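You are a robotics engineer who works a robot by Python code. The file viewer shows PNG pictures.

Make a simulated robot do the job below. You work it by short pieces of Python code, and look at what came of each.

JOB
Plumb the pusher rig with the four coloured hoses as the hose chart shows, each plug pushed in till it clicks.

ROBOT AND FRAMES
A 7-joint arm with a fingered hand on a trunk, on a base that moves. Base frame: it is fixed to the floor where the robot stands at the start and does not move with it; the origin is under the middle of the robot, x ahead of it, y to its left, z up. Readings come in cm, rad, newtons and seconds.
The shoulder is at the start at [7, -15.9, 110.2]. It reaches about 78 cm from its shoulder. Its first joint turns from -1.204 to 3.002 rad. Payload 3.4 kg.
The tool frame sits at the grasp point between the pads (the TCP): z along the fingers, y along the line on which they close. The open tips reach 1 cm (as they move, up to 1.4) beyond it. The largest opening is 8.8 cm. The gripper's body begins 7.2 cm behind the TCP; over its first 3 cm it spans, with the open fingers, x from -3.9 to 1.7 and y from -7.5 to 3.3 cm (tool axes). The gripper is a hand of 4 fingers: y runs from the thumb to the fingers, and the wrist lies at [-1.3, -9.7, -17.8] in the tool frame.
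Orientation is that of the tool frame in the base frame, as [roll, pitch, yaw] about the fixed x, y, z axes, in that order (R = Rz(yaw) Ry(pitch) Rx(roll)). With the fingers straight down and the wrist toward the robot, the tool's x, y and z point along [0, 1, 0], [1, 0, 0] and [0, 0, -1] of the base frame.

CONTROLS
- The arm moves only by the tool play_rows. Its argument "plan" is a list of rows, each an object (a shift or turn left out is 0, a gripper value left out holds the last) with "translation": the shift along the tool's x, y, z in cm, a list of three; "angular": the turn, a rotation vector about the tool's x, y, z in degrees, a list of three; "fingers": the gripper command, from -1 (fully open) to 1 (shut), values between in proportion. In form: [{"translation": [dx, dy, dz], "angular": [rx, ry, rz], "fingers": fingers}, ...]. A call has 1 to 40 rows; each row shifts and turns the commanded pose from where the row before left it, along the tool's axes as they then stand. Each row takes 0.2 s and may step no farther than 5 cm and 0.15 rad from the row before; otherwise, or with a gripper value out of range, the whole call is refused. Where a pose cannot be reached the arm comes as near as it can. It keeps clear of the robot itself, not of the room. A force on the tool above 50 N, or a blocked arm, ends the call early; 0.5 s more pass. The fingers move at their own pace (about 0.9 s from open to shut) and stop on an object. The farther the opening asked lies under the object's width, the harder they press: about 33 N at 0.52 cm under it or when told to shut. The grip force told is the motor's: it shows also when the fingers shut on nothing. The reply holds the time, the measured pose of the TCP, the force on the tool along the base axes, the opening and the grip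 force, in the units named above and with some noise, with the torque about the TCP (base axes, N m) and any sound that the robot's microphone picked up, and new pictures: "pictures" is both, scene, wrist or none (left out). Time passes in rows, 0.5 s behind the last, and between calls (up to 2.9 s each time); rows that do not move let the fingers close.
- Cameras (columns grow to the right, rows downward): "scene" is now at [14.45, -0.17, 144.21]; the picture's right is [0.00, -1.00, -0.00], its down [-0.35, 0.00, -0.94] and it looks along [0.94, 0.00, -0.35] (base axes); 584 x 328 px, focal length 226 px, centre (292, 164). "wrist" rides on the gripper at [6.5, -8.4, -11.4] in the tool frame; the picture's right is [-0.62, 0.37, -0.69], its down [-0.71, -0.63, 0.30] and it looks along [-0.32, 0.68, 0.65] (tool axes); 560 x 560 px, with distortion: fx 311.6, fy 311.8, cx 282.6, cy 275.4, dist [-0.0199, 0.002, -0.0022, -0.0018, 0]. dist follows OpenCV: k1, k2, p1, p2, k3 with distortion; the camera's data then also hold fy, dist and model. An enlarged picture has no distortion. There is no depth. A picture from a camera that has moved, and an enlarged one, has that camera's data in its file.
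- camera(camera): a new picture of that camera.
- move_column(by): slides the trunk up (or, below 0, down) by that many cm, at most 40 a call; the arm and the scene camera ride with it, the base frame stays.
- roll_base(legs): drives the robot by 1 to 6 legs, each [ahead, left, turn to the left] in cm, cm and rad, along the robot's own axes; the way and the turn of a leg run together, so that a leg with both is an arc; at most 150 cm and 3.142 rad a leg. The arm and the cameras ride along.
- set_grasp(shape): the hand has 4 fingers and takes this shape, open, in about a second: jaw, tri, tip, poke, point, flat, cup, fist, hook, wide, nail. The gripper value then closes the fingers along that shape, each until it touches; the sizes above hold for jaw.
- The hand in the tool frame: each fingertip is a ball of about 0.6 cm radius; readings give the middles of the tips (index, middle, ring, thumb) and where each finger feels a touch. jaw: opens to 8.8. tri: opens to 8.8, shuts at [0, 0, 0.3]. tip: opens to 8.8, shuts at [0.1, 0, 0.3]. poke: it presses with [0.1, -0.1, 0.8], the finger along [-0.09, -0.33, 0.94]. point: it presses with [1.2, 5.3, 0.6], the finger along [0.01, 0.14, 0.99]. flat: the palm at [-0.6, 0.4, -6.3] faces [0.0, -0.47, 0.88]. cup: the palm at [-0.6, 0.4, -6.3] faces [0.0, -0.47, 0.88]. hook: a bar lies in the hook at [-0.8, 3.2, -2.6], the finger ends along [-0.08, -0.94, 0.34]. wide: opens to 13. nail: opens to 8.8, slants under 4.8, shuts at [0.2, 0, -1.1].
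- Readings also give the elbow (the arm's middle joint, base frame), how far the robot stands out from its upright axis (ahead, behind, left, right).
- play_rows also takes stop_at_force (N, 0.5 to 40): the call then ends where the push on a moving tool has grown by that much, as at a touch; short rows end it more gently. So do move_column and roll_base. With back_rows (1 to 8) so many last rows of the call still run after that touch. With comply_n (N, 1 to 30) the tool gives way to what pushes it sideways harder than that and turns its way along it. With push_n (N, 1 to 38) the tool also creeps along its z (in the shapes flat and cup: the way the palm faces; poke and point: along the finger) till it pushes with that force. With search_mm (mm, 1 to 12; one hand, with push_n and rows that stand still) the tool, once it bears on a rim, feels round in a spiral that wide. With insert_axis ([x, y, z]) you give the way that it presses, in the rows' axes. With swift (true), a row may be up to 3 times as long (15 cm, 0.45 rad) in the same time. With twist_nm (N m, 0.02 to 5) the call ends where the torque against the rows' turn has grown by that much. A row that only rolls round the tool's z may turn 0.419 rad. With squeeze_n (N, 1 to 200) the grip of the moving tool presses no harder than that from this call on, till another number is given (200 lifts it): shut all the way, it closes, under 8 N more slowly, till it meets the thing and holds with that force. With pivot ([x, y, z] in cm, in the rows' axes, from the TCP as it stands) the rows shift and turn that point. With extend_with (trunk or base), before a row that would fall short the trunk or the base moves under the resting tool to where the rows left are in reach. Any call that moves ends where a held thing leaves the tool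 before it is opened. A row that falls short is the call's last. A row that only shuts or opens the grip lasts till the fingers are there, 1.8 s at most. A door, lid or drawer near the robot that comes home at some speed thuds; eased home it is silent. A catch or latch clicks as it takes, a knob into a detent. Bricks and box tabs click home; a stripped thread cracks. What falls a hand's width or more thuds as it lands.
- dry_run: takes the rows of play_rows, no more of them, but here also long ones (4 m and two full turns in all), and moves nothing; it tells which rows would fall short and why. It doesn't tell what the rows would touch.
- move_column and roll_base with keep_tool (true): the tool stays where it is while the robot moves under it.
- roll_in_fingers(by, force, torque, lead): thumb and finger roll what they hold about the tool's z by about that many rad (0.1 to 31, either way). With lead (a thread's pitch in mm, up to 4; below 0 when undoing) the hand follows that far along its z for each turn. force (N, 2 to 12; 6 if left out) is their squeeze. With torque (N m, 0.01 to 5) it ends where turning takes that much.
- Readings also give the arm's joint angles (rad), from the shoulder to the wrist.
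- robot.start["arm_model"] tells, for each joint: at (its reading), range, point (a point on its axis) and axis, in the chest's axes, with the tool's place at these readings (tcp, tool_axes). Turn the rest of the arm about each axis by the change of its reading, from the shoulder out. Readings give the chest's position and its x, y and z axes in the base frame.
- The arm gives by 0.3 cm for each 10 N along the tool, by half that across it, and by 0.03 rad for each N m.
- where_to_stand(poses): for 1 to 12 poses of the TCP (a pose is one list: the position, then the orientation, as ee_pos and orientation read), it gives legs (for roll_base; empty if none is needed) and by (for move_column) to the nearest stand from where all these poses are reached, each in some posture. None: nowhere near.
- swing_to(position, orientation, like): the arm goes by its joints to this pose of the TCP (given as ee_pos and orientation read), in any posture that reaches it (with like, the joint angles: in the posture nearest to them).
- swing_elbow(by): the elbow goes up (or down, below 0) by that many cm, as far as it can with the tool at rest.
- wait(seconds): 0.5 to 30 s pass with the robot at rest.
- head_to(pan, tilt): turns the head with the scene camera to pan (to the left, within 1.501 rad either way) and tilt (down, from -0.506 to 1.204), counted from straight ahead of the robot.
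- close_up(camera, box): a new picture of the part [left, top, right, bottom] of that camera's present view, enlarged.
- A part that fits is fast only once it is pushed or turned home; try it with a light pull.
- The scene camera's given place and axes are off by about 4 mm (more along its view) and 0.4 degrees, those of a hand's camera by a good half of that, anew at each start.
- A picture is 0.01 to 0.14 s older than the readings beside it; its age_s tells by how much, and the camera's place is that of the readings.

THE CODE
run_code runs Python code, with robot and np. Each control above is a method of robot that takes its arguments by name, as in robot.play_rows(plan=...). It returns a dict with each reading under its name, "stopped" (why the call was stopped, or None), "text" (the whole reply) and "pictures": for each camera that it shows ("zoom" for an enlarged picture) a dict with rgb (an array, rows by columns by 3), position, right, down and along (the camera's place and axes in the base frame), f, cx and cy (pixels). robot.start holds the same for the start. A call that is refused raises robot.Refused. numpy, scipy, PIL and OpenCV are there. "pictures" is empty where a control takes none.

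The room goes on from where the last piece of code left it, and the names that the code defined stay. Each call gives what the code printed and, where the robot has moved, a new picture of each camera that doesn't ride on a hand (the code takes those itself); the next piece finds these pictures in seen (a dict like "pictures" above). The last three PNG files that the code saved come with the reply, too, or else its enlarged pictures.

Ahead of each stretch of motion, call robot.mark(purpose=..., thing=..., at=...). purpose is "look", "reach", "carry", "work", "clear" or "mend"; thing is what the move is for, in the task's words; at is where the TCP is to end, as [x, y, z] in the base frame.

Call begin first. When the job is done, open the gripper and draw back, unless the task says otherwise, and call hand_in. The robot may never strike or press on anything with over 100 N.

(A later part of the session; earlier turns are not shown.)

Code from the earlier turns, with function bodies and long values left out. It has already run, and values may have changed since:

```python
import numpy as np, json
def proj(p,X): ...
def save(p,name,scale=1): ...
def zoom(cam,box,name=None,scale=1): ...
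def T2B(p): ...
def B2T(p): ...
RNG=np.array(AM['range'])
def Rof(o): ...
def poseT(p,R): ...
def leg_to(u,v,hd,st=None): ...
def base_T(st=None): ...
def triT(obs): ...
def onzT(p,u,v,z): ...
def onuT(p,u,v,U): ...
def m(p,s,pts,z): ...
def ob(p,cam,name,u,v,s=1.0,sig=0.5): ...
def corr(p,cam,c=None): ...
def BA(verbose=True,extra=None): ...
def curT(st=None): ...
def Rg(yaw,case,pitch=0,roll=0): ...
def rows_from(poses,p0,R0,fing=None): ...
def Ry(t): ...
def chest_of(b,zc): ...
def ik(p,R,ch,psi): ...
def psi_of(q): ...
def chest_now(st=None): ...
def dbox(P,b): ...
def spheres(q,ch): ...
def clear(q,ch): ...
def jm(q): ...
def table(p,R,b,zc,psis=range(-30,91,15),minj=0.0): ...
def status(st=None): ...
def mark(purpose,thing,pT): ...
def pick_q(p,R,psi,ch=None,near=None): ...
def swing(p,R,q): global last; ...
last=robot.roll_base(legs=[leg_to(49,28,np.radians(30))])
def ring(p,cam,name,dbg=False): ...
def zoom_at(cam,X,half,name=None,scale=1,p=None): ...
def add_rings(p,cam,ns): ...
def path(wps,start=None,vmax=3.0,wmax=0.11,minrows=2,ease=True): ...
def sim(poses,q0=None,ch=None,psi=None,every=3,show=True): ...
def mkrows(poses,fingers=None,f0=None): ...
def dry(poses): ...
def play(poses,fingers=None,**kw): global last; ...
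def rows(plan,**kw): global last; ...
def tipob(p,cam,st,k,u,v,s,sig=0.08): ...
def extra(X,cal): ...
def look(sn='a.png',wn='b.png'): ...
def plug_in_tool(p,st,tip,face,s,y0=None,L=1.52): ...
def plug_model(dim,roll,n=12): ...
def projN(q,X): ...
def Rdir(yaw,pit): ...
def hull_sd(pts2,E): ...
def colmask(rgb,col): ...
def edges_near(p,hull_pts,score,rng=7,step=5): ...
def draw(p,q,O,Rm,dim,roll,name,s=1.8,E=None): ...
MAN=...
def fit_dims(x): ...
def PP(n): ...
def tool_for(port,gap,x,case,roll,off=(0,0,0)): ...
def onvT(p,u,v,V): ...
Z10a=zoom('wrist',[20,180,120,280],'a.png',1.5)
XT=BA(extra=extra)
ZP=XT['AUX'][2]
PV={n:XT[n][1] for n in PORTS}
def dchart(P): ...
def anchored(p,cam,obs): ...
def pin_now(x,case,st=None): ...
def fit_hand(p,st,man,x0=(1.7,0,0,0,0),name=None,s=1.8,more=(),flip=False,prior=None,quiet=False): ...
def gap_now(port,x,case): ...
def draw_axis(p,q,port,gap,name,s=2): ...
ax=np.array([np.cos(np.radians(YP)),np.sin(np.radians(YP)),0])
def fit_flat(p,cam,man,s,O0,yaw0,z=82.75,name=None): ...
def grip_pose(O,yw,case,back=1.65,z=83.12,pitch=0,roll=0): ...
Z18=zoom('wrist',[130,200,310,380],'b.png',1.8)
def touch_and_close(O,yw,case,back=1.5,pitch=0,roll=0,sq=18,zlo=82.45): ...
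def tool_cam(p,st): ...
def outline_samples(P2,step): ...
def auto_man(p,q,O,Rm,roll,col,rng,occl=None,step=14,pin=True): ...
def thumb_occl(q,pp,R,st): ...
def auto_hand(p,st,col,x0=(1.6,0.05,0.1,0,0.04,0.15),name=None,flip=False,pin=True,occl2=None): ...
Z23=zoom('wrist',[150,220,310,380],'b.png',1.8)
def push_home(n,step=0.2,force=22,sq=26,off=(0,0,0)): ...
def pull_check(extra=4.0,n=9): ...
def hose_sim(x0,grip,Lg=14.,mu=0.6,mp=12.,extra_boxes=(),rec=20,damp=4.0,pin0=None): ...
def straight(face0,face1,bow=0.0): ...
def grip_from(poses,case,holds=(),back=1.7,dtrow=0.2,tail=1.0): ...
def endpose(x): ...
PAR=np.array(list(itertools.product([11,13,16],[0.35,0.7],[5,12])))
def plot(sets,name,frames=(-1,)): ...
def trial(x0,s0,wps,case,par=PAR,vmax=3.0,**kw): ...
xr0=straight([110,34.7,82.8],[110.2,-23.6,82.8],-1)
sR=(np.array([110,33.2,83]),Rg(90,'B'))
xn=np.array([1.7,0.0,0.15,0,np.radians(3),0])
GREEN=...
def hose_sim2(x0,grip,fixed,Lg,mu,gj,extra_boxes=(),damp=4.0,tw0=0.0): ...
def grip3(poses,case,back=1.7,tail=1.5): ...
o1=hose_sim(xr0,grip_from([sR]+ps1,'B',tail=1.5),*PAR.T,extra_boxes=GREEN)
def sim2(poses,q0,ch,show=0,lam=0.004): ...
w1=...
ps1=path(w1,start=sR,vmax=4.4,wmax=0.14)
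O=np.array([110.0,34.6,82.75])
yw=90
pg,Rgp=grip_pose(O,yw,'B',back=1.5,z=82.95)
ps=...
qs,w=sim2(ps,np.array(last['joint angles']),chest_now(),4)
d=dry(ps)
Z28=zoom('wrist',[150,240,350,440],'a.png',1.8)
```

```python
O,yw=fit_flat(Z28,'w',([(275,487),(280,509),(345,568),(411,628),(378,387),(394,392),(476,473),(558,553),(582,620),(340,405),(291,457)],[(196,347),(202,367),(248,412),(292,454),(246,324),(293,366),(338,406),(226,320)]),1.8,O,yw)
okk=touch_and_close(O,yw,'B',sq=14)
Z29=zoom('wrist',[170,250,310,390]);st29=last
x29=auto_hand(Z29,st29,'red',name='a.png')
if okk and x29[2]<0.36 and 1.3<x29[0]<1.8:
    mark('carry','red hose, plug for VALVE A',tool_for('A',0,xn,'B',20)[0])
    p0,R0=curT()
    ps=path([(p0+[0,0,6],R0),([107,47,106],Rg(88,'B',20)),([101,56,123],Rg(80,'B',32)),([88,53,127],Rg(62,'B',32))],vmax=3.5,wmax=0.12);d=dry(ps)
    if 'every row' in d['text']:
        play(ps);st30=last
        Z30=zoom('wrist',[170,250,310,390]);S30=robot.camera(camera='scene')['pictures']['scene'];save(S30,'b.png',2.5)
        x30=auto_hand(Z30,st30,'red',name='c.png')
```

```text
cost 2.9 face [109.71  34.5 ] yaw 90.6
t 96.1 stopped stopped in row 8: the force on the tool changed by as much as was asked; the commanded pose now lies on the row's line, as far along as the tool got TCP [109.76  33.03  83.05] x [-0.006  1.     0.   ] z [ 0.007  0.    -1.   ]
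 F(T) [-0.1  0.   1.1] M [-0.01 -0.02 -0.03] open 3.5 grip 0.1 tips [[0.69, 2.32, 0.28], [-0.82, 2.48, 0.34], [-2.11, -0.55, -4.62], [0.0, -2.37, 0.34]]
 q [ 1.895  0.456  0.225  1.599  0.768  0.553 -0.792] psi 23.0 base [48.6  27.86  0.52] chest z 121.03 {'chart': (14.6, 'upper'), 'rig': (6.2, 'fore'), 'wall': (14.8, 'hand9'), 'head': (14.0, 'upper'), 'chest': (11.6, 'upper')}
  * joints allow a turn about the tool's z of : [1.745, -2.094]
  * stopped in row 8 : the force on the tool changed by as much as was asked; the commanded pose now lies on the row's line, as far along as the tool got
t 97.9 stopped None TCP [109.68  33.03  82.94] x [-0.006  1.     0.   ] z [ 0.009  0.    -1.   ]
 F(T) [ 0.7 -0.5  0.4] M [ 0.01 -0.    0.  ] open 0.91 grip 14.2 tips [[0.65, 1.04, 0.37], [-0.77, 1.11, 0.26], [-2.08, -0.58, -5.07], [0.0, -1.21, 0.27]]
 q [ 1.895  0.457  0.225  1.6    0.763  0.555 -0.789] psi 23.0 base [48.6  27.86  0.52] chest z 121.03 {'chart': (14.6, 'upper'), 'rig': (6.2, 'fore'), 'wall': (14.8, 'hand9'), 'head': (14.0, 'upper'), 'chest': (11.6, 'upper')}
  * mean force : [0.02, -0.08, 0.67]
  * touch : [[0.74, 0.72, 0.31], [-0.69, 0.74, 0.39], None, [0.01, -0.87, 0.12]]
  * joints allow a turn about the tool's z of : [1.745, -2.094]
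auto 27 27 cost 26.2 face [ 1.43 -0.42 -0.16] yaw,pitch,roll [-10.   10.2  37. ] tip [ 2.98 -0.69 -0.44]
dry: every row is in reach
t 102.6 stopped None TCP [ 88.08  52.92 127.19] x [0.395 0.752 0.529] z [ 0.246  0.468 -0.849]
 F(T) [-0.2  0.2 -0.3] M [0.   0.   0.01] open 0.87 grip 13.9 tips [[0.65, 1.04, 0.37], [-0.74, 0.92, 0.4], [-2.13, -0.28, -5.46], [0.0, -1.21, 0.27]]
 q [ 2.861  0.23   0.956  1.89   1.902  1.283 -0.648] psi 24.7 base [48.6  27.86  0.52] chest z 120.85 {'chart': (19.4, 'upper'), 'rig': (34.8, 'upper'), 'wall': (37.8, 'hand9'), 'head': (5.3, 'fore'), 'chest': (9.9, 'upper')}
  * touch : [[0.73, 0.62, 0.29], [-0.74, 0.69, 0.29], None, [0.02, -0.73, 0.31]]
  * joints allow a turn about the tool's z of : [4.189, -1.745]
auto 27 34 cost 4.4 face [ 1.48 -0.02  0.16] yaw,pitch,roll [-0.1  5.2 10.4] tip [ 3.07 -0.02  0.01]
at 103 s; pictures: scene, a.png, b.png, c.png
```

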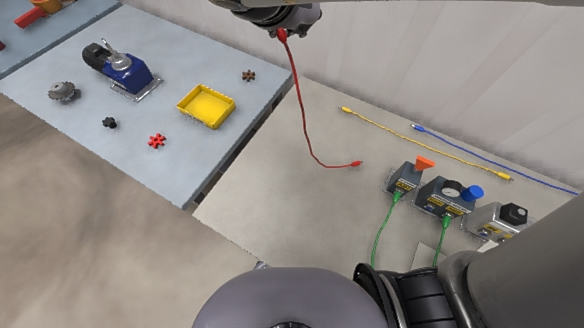

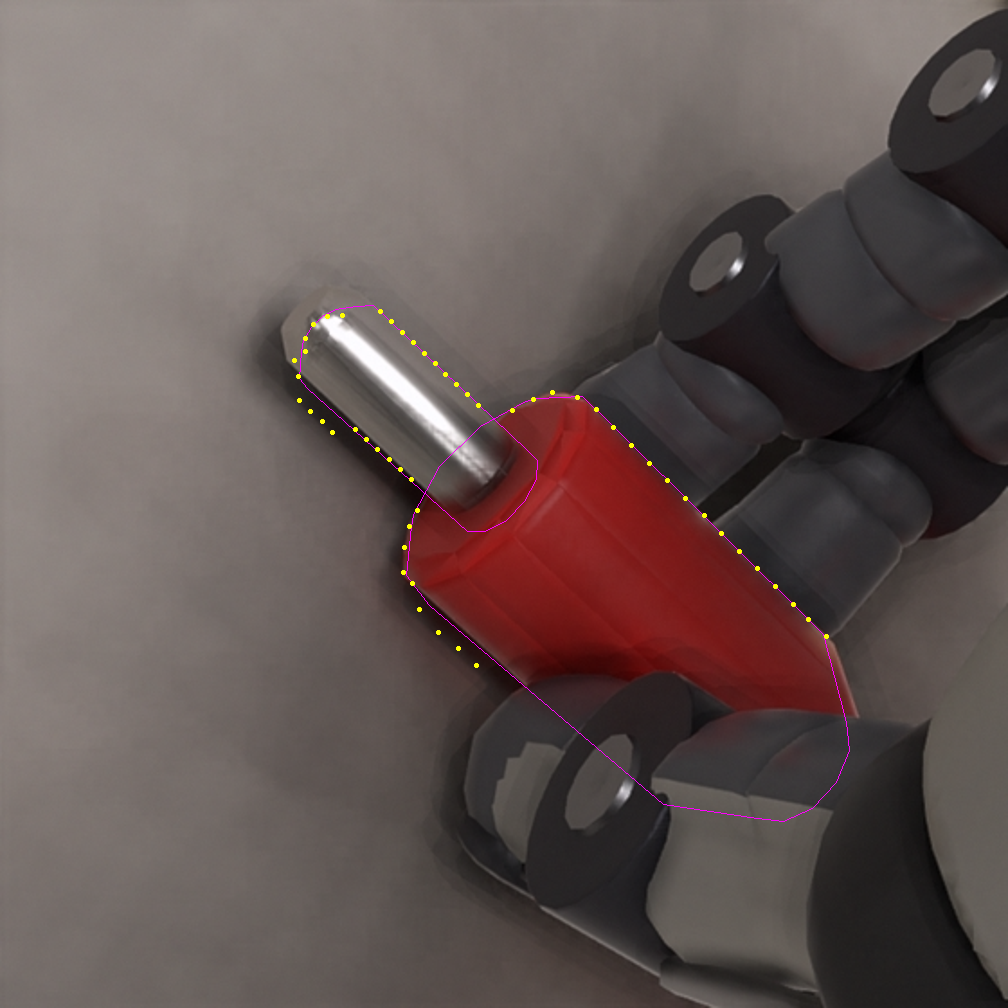

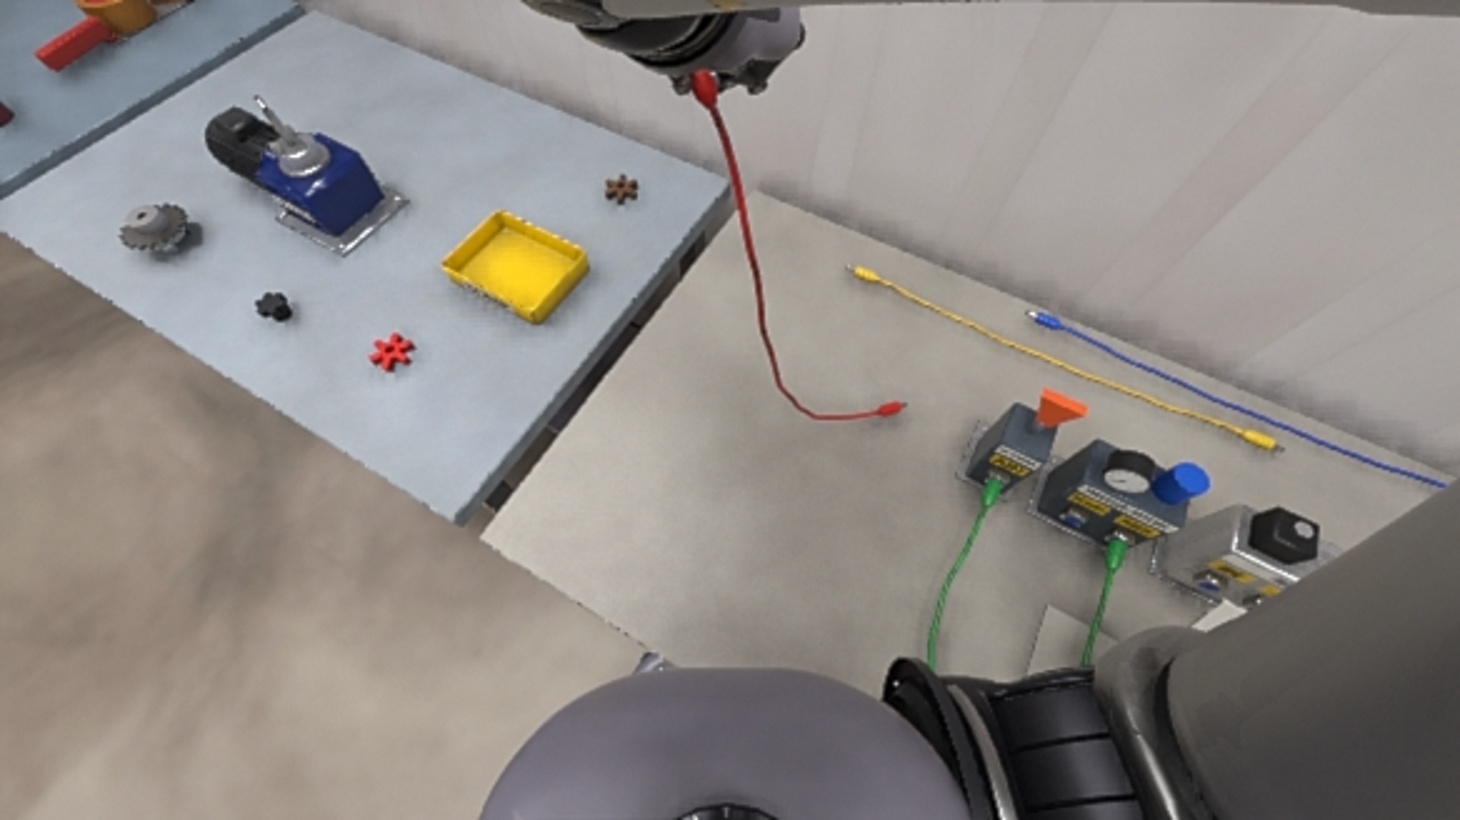

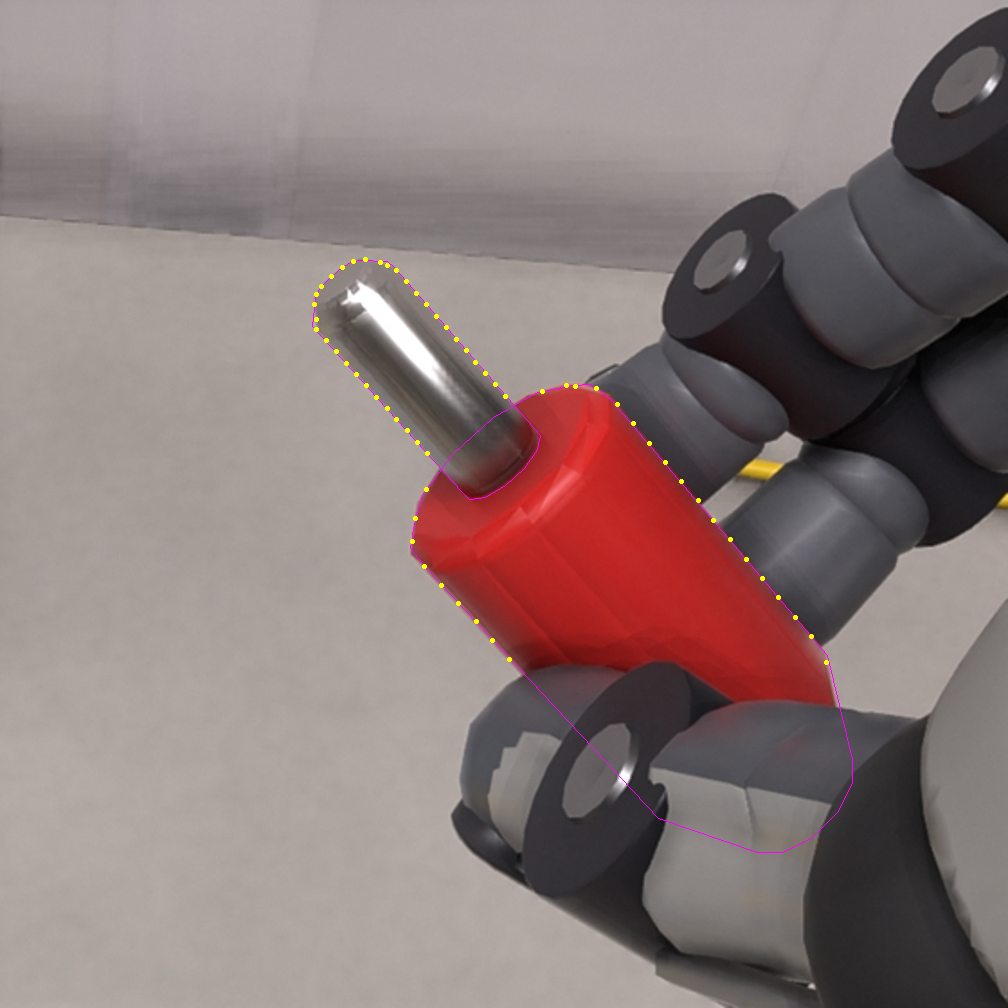

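```python
print(onzT(corr(S30,'s'),890/2.5,409/2.5,82.8))
xr=np.array([1.55,0,0.16,0,np.radians(4),0])
wa=[([87,39,110],Rg(30,'B',12,3)),([89,20,96],Rg(6,'B',0,10)),([90,8,93],Rg(1,'B',-2,15))]
wb=[([90.2,-4,91.5],Rg(0,'B',-3,19)),tool_for('A',3.4,xr,'B',20,(0,0,0.3))]
ps=path(wa+wb,vmax=3.8,wmax=0.12);print(len(ps));qs,w=sim2(ps,np.array(last['joint angles']),chest_now(),4);print(w);d=dry(ps)
if 'every row' in d['text']:
    play(path(wa,vmax=3.8,wmax=0.12))
    ps=path(wb,vmax=3.2);qs,w=sim2(ps,np.array(last['joint angles']),chest_now(),3);print(w)
    if last['stopped'] is None and qs is not None and w['chart'][0]>1.8:
        play(ps);st31=last
        Z31=zoom('wrist',[150,220,310,380],'a.png',1.8);S31=robot.camera(camera='scene')['pictures']['scene'];save(S31,'b.png',2.5)
        Z31s=zoom_at('scene',[92,PV['A'],87],20,'c.png',2,p=S31)
```

```text
[99.38741932 32.50300491 82.8       ]
22
   3 [ 87.1  45.1 116.5] [ 2.79  0.23  0.86  2.1   2.01  1.36 -0.36] psi 26 jm (0.18, 1) chart (19.4, 'upper') rig (29.0, 'hand9')
   7 [ 87.2  34.6 105.9] [ 2.66  0.36  0.61  2.32  1.99  1.28 -0.11] psi 31 jm (0.19, 4) chart (19.4, 'upper') rig (15.4, 'hand9')
   11 [88.8 22.2 97. ] [ 2.63  0.64  0.11  2.42  1.71  1.1  -0.08] psi 35 jm (0.09, 4) chart (11.7, 'hand2') rig (6.9, 'hand9')
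   15 [90.   7.9 93. ] [ 2.93  0.78 -0.63  2.33  1.53  0.8  -0.43] psi 26 jm (0.04, 1) chart (4.6, 'hand5') rig (4.9, 'hand9')
   19 [90.  -6.8 90.3] [ 2.94  0.84 -1.1   1.99  1.84  0.43 -1.11] psi 9 jm (0.03, 1) chart (4.0, 'fore') rig (4.1, 'hand4')
   21 [ 89.4 -10.3  87.5] [ 2.94  0.96 -1.17  1.86  1.89  0.39 -1.24] psi 8 jm (0.03, 1) chart (2.4, 'fore') rig (2.8, 'cam')
{'chart': (2.4, 'fore', 21), 'rig': (2.8, 'cam', 21), 'wall': (29.7, 'cam', 18), 'head': (5.5, 'fore', 0), 'chest': (9.9, 'upper', 0), 'jm': (0.02, 1, 16), '-step': (-0.21, '', 18)}
dry: every row is in reach
t 107.0 stopped None TCP [89.74  8.   92.98] x [ 0.999  0.027 -0.036] z [-0.042  0.262 -0.964]
 F(T) [ 0.4 -0.1 -0.7] M [ 0.01 -0.02 -0.03] open 0.87 grip 14.2 tips [[0.6, 1.04, 0.3], [-0.85, 0.97, 0.36], [-2.13, -0.28, -5.46], [0.0, -1.21, 0.27]]
 q [ 2.88   0.735 -0.621  2.339  1.545  0.749 -0.412] psi 23.1 base [48.6  27.86  0.52] chest z 121.02 {'chart': (4.4, 'hand5'), 'rig': (5.2, 'hand9'), 'wall': (30.6, 'cam'), 'head': (13.6, 'upper'), 'chest': (14.1, 'upper')}
  * touch : [[0.74, 0.73, 0.32], [-0.78, 0.75, 0.3], None, [-0.01, -0.86, 0.25]]
  * joints allow a turn about the tool's z of : [2.094, -6.283]
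   2 [90.2  0.5 92.4] [ 2.96  0.76 -0.91  2.19  1.62  0.58 -0.73] psi 16 jm (0.0, 1) chart (4.1, 'hand5') rig (4.4, 'hand9')
   5 [89.9 -7.5 89.8] [ 2.96  0.87 -1.12  1.96  1.82  0.43 -1.12] psi 10 jm (0.01, 1) chart (3.6, 'fore') rig (4.1, 'hand4')
   7 [ 89.4 -10.3  87.5] [ 2.95  0.97 -1.18  1.85  1.87  0.39 -1.23] psi 8 jm (0.01, 1) chart (2.4, 'fore') rig (2.8, 'cam')
{'chart': (2.4, 'fore', 7), 'rig': (2.8, 'cam', 7), 'wall': (29.7, 'cam', 3), 'head': (13.5, 'upper', 1), 'chest': (14.2, 'upper', 0), 'jm': (0.0, 1, 2), '-step': (-0.14, '', 3)}
t 109.2 stopped None TCP [ 89.19 -10.4   87.39] x [ 0.997  0.026 -0.068] z [-0.073  0.339 -0.938]
 F(T) [ 0.6  1.  -0.3] M [ 0.    0.03 -0.06] open 0.88 grip 13.5 tips [[0.6, 1.04, 0.3], [-0.85, 0.97, 0.36], [-2.13, -0.28, -5.46], [0.07, -1.2, 0.35]]
 q [ 2.74   0.915 -1.105  1.861  2.084  0.271 -1.349] psi -1.3 base [48.6  27.86  0.52] chest z 121.07 {'chart': (2.4, 'fore'), 'rig': (2.5, 'cam'), 'wall': (30.6, 'cam'), 'head': (14.0, 'upper'), 'chest': (15.0, 'upper')}
  * touch : [[0.68, 0.64, 0.26], [-0.74, 0.58, 0.27], None, [0.04, -0.95, 0.3]]
  * joints allow a turn about the tool's z of : [2.094, -3.84]
at 110 s; pictures: scene, a.png, b.png, c.png
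```

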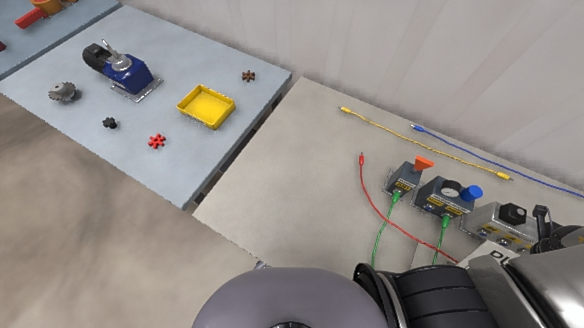

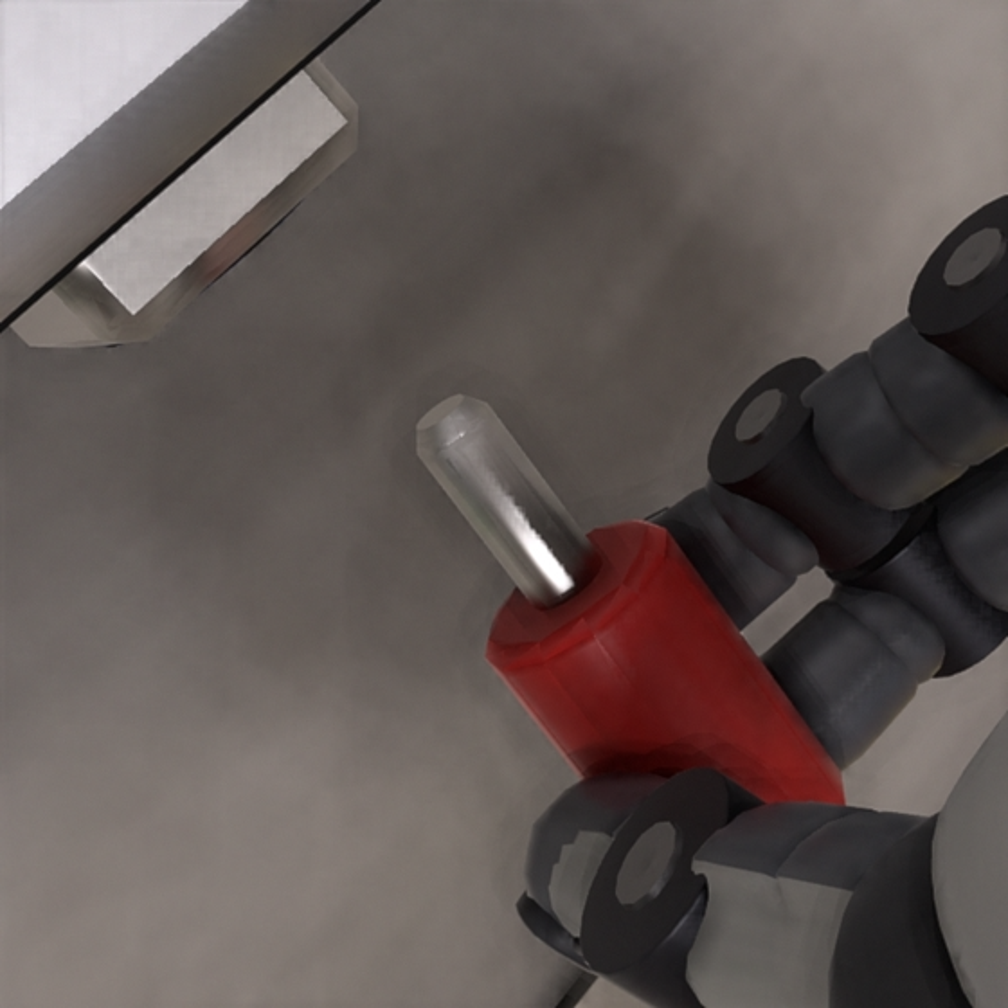

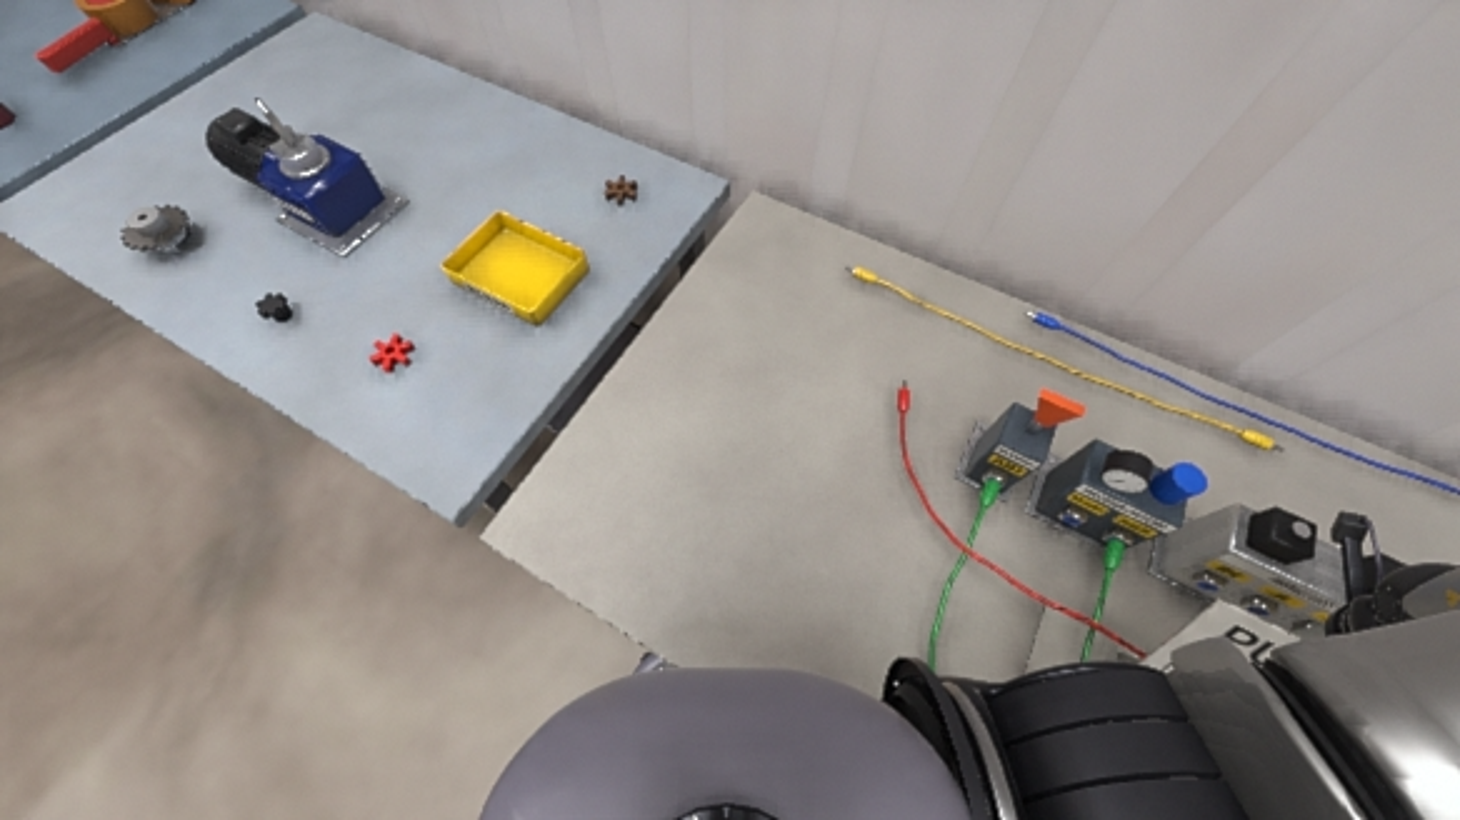

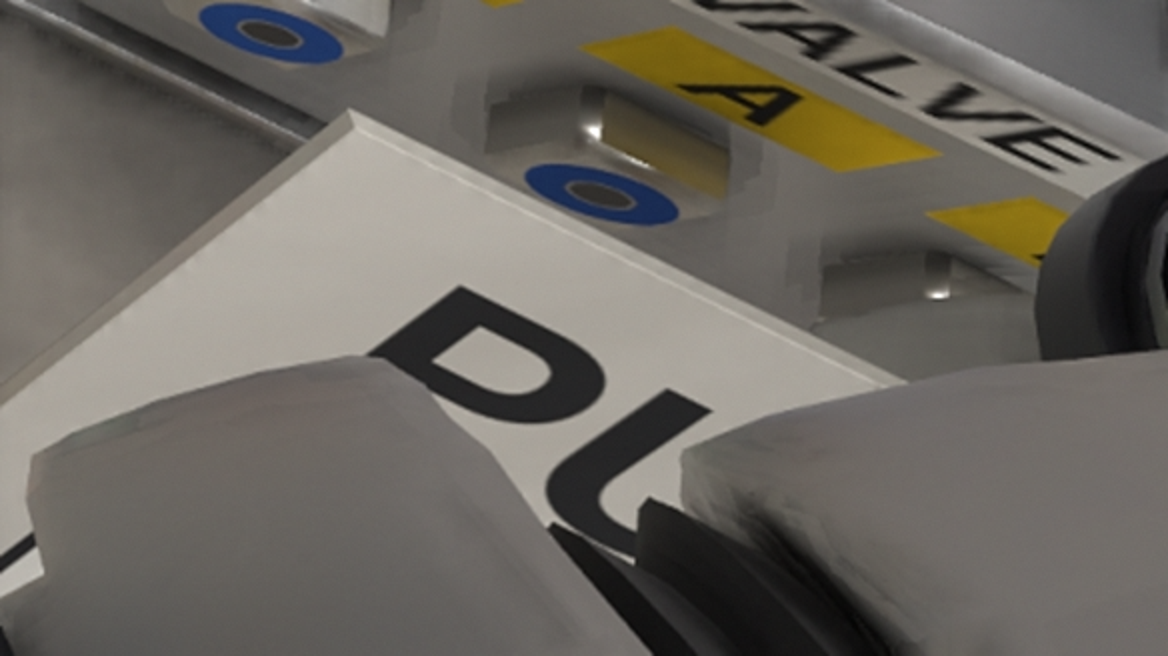

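```python
cL=triT([(corr(Z10a,'w'),278/1.5,497/1.5),(corr(Z18,'w'),300/1.8,296/1.8),(corr(Z23,'w'),283/1.8,348/1.8)]);cR=triT([(corr(Z10a,'w'),599/1.5,286/1.5),(corr(Z18,'w'),441/1.8,153/1.8),(corr(Z23,'w'),437/1.8,175/1.8)])
print(cL[0]-PP('AIR'),cL[1],cR[0]-PP('AIR'),cR[1])
q31=corr(Z31,'w')
for zt in (1.1,1.2): print(zt,onzT(q31,133/1.8,314/1.8,ZP+zt)-PP('A'),onzT(q31,347/1.8,121/1.8,ZP+zt)-PP('A'))
print('ring',proj(q31,T2B(PP('A')))*1.8)
MAN['Z31']=([(490,632),(486,657),(533,718),(582,779),(635,520),(664,528),(720,603),(780,684),(838,765),(586,532),(517,588),(500,610)],[(416,428),(418,453),(466,520),(516,588),(486,404),(536,469),(585,533),(461,394),(436,407)])
x31=fit_hand(Z31,st31,MAN['Z31'],name='a.png');auto_hand(Z31,st31,'red',x0=x31);gap_now('A',x31,'B')
```

```text
[0.21277995 0.92436385 1.19872601] [0.02, 0.05, 0.05] [ 0.23277995 -0.86563615  1.19872601] [0.02, 0.07, 0.06]
1.1 [0.10103078 0.92964139 1.0996097 ] [ 0.11004482 -0.87129066  1.0996097 ]
1.2 [0.11621636 0.95192581 1.1996097 ] [ 0.12515411 -0.83376351  1.1996097 ]
ring [204.09247578 236.83552249]
cost 5.6 face [1.63 0.02 0.02] yaw,pitch,roll [3.2 6.8 7. ] tip [ 3.21  0.11 -0.17] offs [-0.  0.]
sd [0.03 0.05 0.07 0.72 0.87 2.93]
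auto 27 31 cost 4.6 face [1.57 0.12 0.17] yaw,pitch,roll [ 4.2  5.9 10.5] tip [3.16 0.24 0.01]
 face-port [-3.48 -0.19  0.3 ] dir [ 0.998 -0.066  0.025] tip lateral [-0.3   0.34]
at 110 s; pictures: a.png
```

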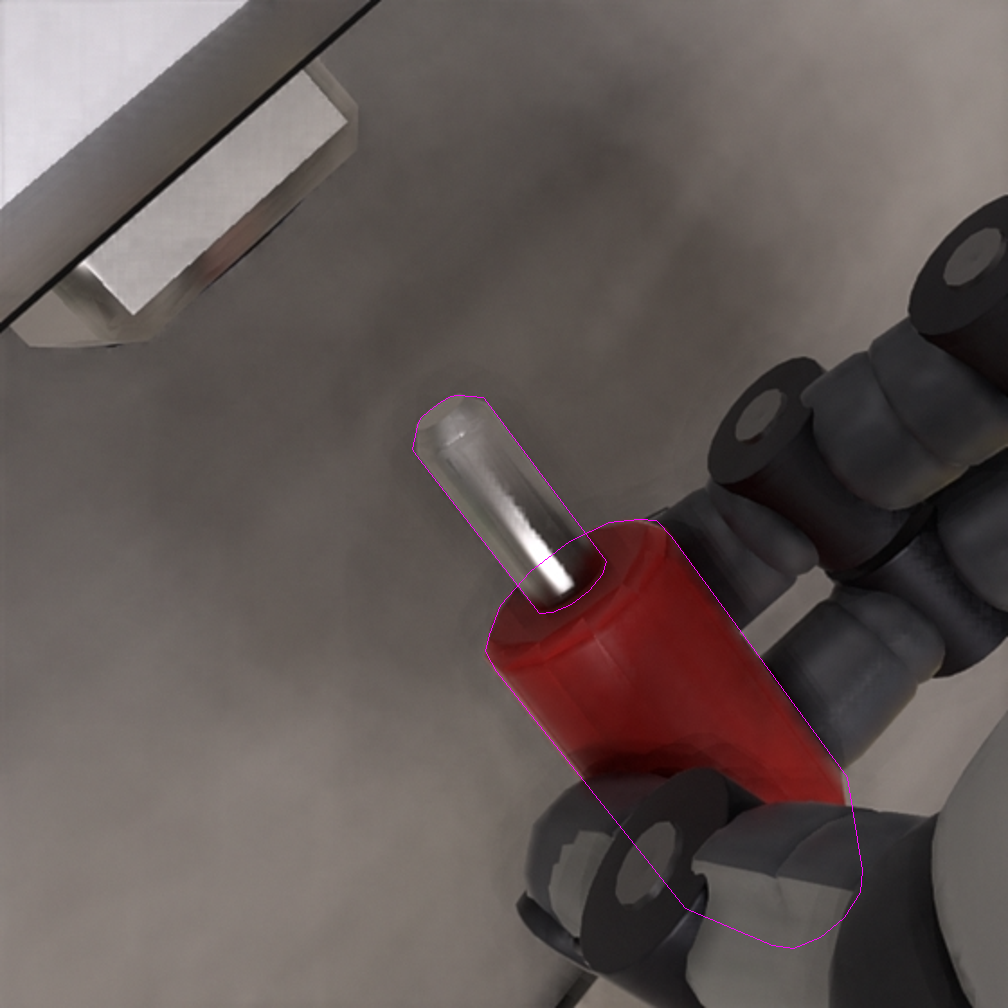

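```python
XT['A'][0]-=0.1
xa=np.array([1.61,0.06,0.07,np.radians(3.6),np.radians(6.4),0])
def feel_in(port,x,roll,case='B'):
    ps=path([tool_for(port,2.1,x,case,roll)],vmax=0.6,wmax=0.05,ease=False)
    ps+=[tool_for(port,g,x,case,roll) for g in np.arange(1.85,0.3,-0.25)]
    qs,w=sim2(ps+[tool_for(port,-0.5,x,case,roll)],np.array(last['joint angles']),chest_now());print(w)
    play(ps,stop_at_force=5);return gap_now(port,x,case)
def lateral_fix(port,x,case='B'):
    O,d,t=pin_now(x,case);e=PP(port)-(O-1.0*d);e[0]=0;return np.clip(e,-0.3,0.3)
mark('work','red plug into VALVE A',tool_for('A',0,xa,'B',20)[0])
g=feel_in('A',xa,20)
if g<1.15:
    ok=push_home(int(round((g+1.25)/0.2)),force=24,sq=27,off=lateral_fix('A',xa));g=gap_now('A',xa,'B');print('snap',ok)
Z32=zoom('wrist',[150,220,330,400]);draw_axis(Z32,corr(Z32,'w'),'A',max(g,0),'a.png',1.6)
Z32s=zoom_at('scene',[92,PV['A'],87],20);draw_axis(Z32s,corr(Z32s,'s'),'A',0,'b.png')
```

```text
{'chart': (2.9, 'fore', 0), 'rig': (0.7, 'hand9', 10), 'wall': (26.7, 'cam', 10), 'head': (14.0, 'upper', 0), 'chest': (15.0, 'upper', 0), 'jm': (0.18, 1, 2), '-step': (-0.04, '', 0)}
t 112.4 stopped stopped in row 10: the force on the tool changed by as much as was asked; the commanded pose now lies on the row's line, as far along as the tool got TCP [ 91.78 -10.37  87.22] x [ 0.991  0.101 -0.085] z [-0.114  0.336 -0.935]
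 F(T) [-0.  -0.1 -0.9] M [ 0.03  0.06 -0.03] open 0.98 grip 14.3 tips [[0.6, 1.04, 0.3], [-0.85, 0.97, 0.36], [-2.13, -0.28, -5.46], [-0.11, -1.34, 0.27]]
 q [ 2.745  0.951 -1.033  1.765  2.136  0.367 -1.484] psi 3.2 base [48.6  27.86  0.53] chest z 120.87 {'chart': (4.7, 'fore'), 'rig': (1.8, 'hand2'), 'wall': (28.0, 'cam'), 'head': (14.0, 'upper'), 'chest': (15.1, 'upper')}
  * touch : [[0.69, 0.68, 0.3], [-0.78, 0.63, 0.27], None, [-0.18, -0.85, 0.22]]
  * joints allow a turn about the tool's z of : [1.92, -0.349]
  * stopped in row 10 : the force on the tool changed by as much as was asked; the commanded pose now lies on the row's line, as far along as the tool got
 face-port [-0.82 -0.06  0.05] dir [ 1.     0.004 -0.002] tip lateral [-0.05  0.04]
t 115.0 stopped None TCP [ 92.96 -10.3   87.15] x [ 0.991  0.099 -0.09 ] z [-0.118  0.338 -0.934]
 F(T) [-15.5  -1.3   0.1] M [-0.04 -0.16 -0.22] open 0.67 grip 26.8 tips [[0.44, 0.97, 0.39], [-0.94, 0.9, 0.32], [-2.13, -0.28, -5.46], [-0.35, -1.25, 0.18]]
 q [ 2.712  0.97  -0.979  1.707  2.183  0.412 -1.52 ] psi 4.4 base [48.59 27.86  0.52] chest z 120.91 {'chart': (5.6, 'fore'), 'rig': (0.8, 'hand9'), 'wall': (26.7, 'cam'), 'head': (14.0, 'upper'), 'chest': (15.1, 'upper')}
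  * touch : [[0.35, 0.68, 0.25], [-0.92, 0.59, 0.24], None, [-0.43, -0.86, 0.26]]
  * joints allow a turn about the tool's z of : [1.745, -0.349]
  * heard : snap
 face-port [ 0.36  0.   -0.03] dir [ 1.     0.002 -0.007] tip lateral [ 0.01 -0.04]
snap True
at 115 s; pictures: scene, a.png, b.png
```

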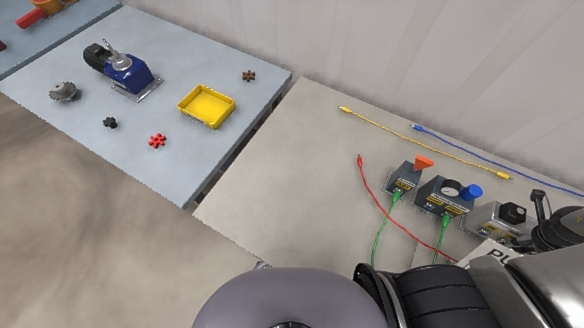

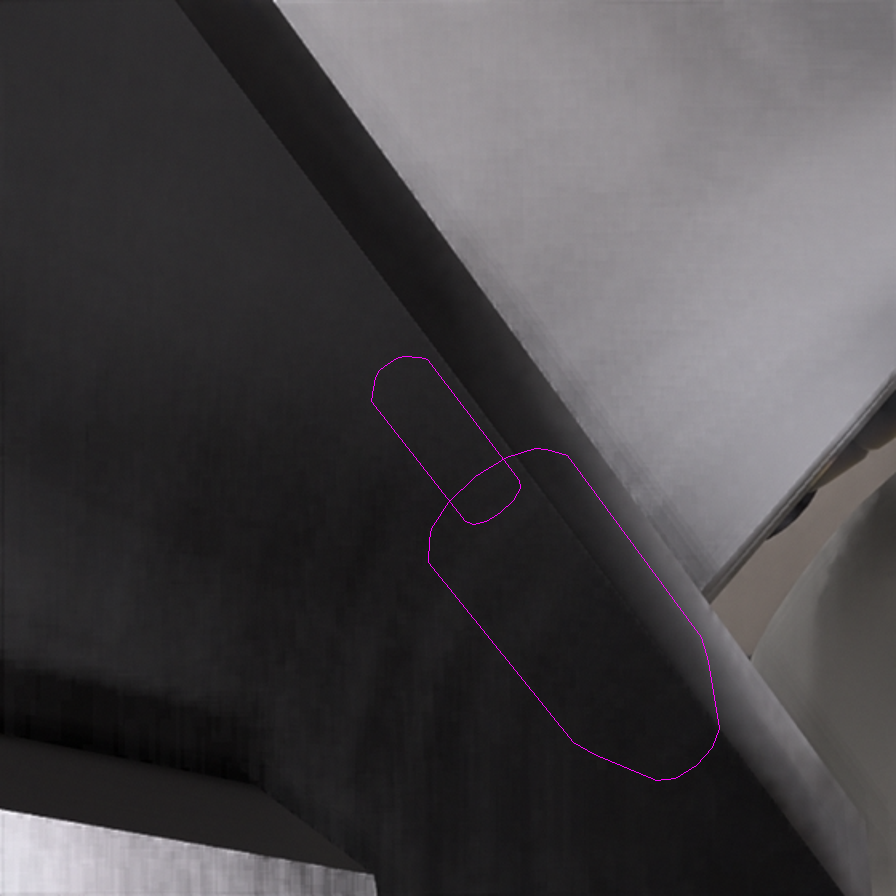

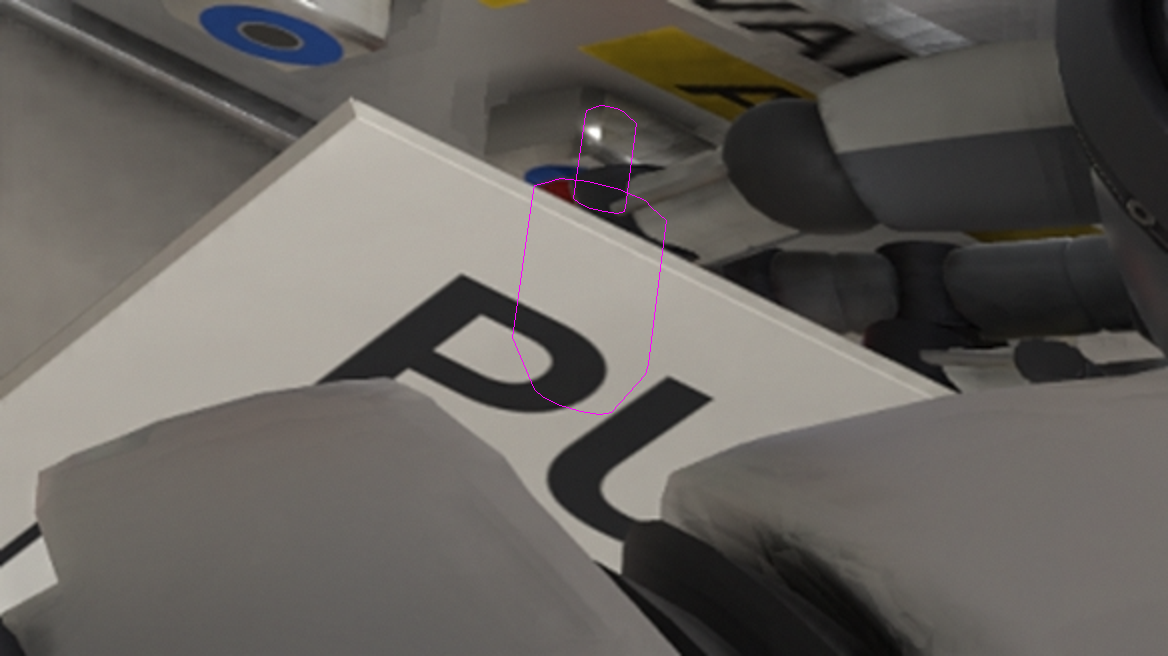

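```python
def pull_check(extra=3.0):
    p0,R0=curT();F=max(0,-B2T(last['ft_force'])[0]);D=(F+extra+2.5)/13.5;n=int(np.ceil(D/0.22))
    play([(p0-ax*D*(i+1)/n,R0) for i in range(n)],stop_at_force=extra)
    mv=(curT()[0]-p0);print('  moved',mv.round(2),'of',round(D,2));return -mv[0]<0.7
def release(thing,lift=6.0,back=0.8,side=0.0,fingers=0.3):
    p0,R0=curT();up=p0-R0[:,2]*lift;up[0]=p0[0]-back;up[1]+=side
    mark('clear',thing,up)
    ps=[(p0,R0)]*2+path([(up,R0)],vmax=3);qs,w=sim2(ps,np.array(last['joint angles']),chest_now());print(w)
    play(ps,fingers=fingers)
held=pull_check();print('held',held)
if held:
    release('red plug in VALVE A',lift=6,back=1.2)
    Z32s=zoom_at('scene',[92,PV['A'],87],20);draw_axis(Z32s,corr(Z32s,'s'),'A',0,'b.png')
    S33,W33=look(None,'a.png')
    Z33=zoom_at('scene',[100,33,82.8],20,'c.png',2)
```

```text
t 117.4 stopped stopped in row 8: the force on the tool changed by as much as was asked; the commanded pose now lies on the row's line, as far along as the tool got TCP [ 92.65 -10.25  87.21] x [ 0.992  0.105 -0.077] z [-0.108  0.34  -0.934]
 F(T) [ 1.8  0.  -0.8] M [ 0.01  0.01 -0.02] open 0.62 grip 26.9 tips [[0.69, 1.05, 0.36], [-0.67, 0.89, 0.36], [-2.13, -0.28, -5.46], [-0.03, -1.22, 0.23]]
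 q [ 2.723  0.951 -1.007  1.744  2.171  0.368 -1.508] psi 3.2 base [48.6  27.86  0.52] chest z 120.93 {'chart': (5.2, 'fore'), 'rig': (1.1, 'hand9'), 'wall': (27.3, 'cam'), 'head': (14.0, 'upper'), 'chest': (15.1, 'upper')}
  * touch : [[0.73, 0.67, 0.39], [-0.73, 0.55, 0.27], None, [0.02, -0.85, 0.2]]
  * joints allow a turn about the tool's z of : [1.745, -0.349]
  * stopped in row 8 : the force on the tool changed by as much as was asked; the commanded pose now lies on the row's line, as far along as the tool got
  moved [-0.31  0.05  0.06] of 1.56
held True
{'chart': (5.2, 'fore', 0), 'rig': (1.1, 'hand9', 0), 'wall': (27.3, 'cam', 0), 'head': (14.0, 'upper', 0), 'chest': (14.8, 'upper', 5), 'jm': (0.01, 1, 5), '-step': (-0.09, '', 3)}
t 120.1 stopped None TCP [ 91.43 -12.24  92.76] x [ 0.991  0.106 -0.079] z [-0.111  0.339 -0.934]
 F(T) [ 0.7 -0.7 -0.1] M [0.01 0.04 0.01] open 3.18 grip 0.1 tips [[0.71, 2.18, 0.32], [-0.69, 2.14, 0.3], [-2.13, -0.62, -4.57], [-0.03, -2.21, 0.21]]
 q [ 2.897  0.82  -1.176  1.794  2.379  0.428 -1.78 ] psi 2.9 base [48.6  27.86  0.52] chest z 120.88 {'chart': (5.8, 'hand5'), 'rig': (3.1, 'hand9'), 'wall': (28.5, 'cam'), 'head': (14.0, 'upper'), 'chest': (14.7, 'upper')}
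  * joints allow a turn about the tool's z of : [1.92, -0.175]
at 120 s; pictures: scene, b.png, a.png, c.png
```

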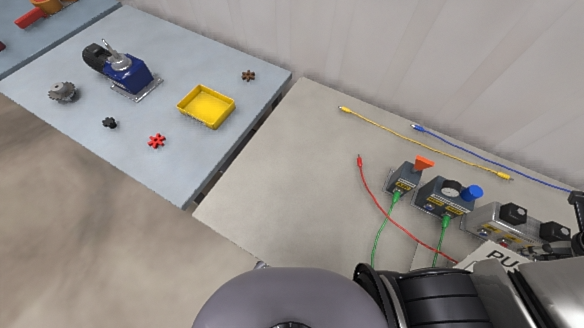

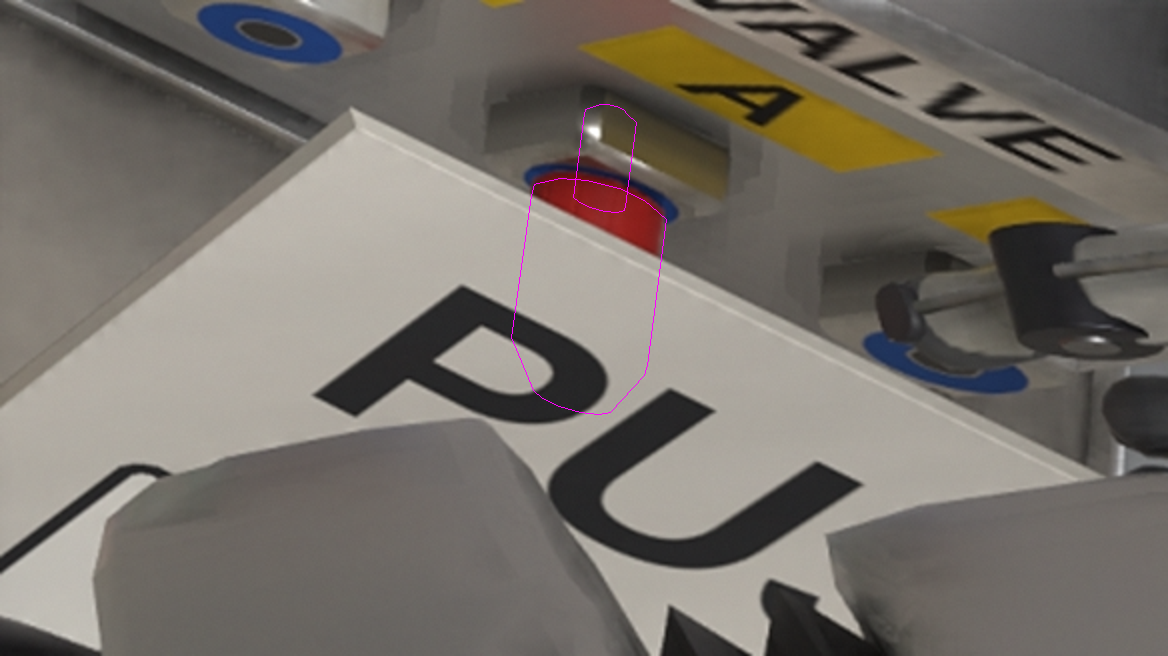

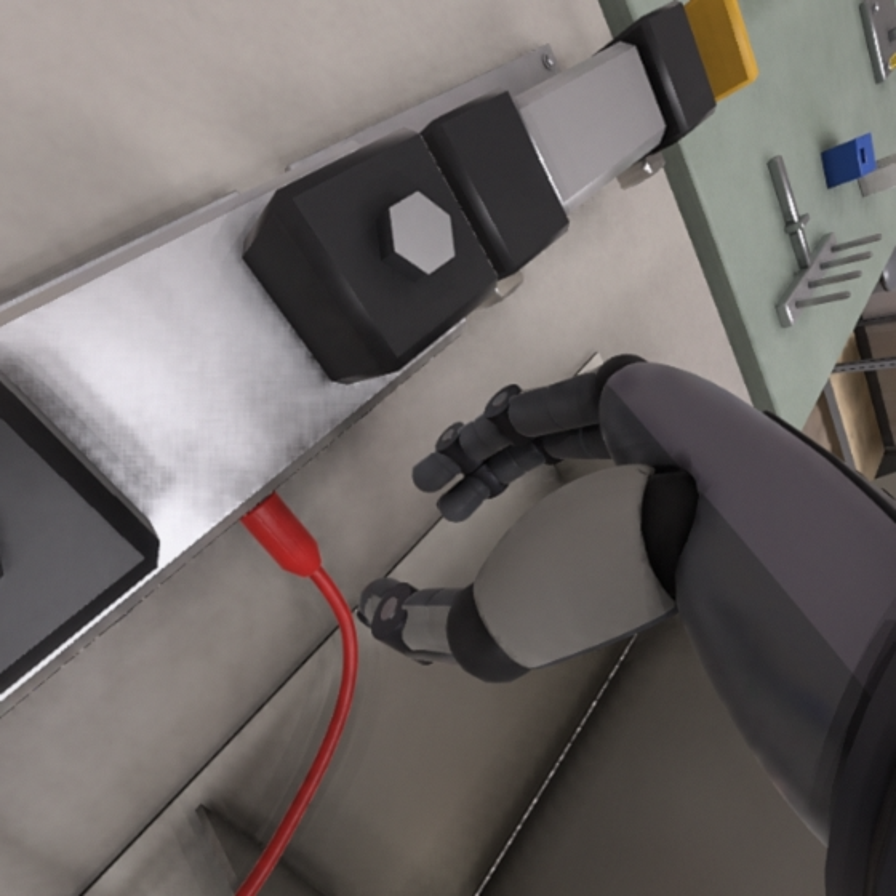

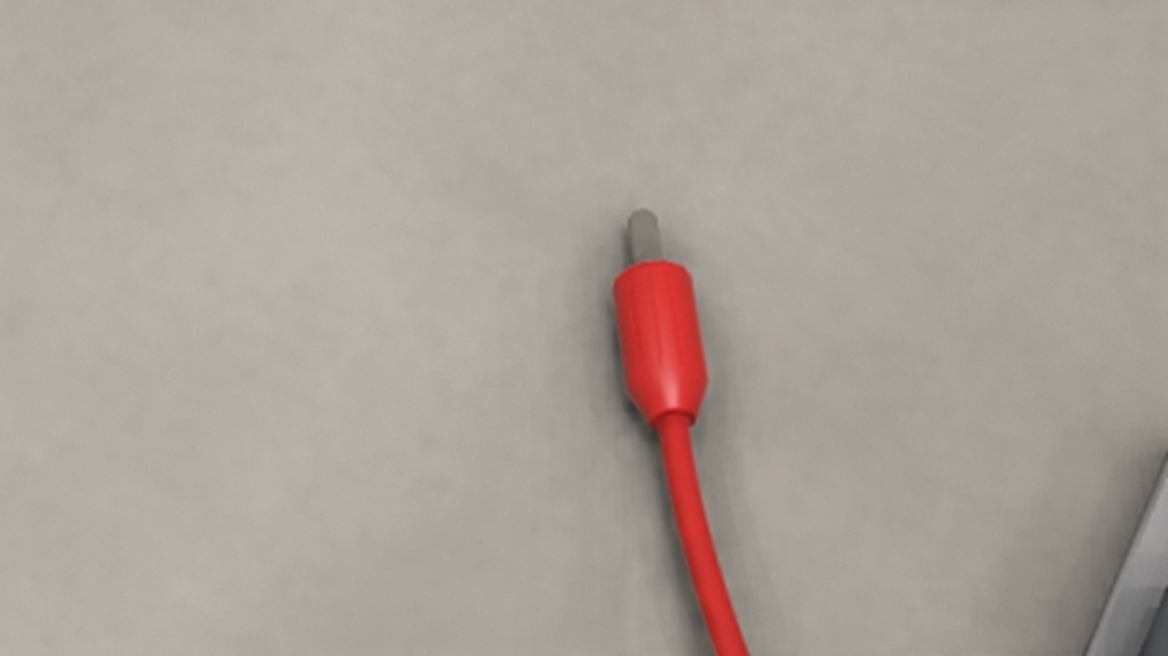

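```python
O2,yw2=fit_flat(Z33,'s',([(614,285),(620,340),(627,392),(655,430),(694,425),(708,378),(700,325),(691,273),(665,261),(632,266)],[(627,222),(631,262),(657,218),(661,258),(643,208)]),2,[101.5,32.5],33)
pg,Rgp=grip_pose(O2,yw2,'B',back=1.5,z=82.95)
xr=np.array([1.6,0.0,0.12,0,np.radians(5),0])
def carry_PULL(pg,Rgp):
    return [(pg+[-0.5,0,6],Rgp),([93,26,106],Rg(28,'B',10,6)),([93.5,0,115],Rg(12,'B',10,15)),([93,-26,109],Rg(2,'B',3,18)),([91,-39,96],Rg(0,'B',-4,15)),tool_for('PULL',3.2,xr,'B',12,(0,0,0.3)),tool_for('PULL',0,xr,'B',12)]
psP=path(carry_PULL(pg,Rgp),start=(pg,Rgp),vmax=4.4,wmax=0.14);print(len(psP))
for b in [(54,15,0.09),(54,12,0.17),(54,8,0.26),(54,16,0.0),(54,10,0.09),(53,12,0.35)]:
    ch=chest_of(b,121)
    for psi in (25,45):
        try: q0=pick_q(pg,Rgp,psi,ch)
        except: print(b,psi,'no start');continue
        qs,w=sim2(psP,q0,ch);print(np.round(b,2),psi,q0.round(2),w, None if qs is None else (round(np.degrees(psi_of(qs[-1]))),qs[-1].round(2)))
```

```text
cost 4.6 face [101.81  32.29] yaw 30.4
28
(54, 15, 0.09) 25 no start
(54, 15, 0.09) 45 no start
(54, 12, 0.17) 25 no start
(54, 12, 0.17) 45 no start
(54, 8, 0.26) 25 no start
(54, 8, 0.26) 45 no start
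(54, 16, 0.0) 25 no start
(54, 16, 0.0) 45 no start
(54, 10, 0.09) 25 no start
(54, 10, 0.09) 45 no start
[53.   12.    0.35] 25 [ 1.63 -0.38  0.43  0.95  2.03  1.26 -0.61] {'fail': 11} None
[53.   12.    0.35] 45 [ 1.54 -0.24  0.71  0.95  1.71  1.41 -0.56] {'fail': 13} None
at 120 s; pictures: none, as the robot has not moved
```

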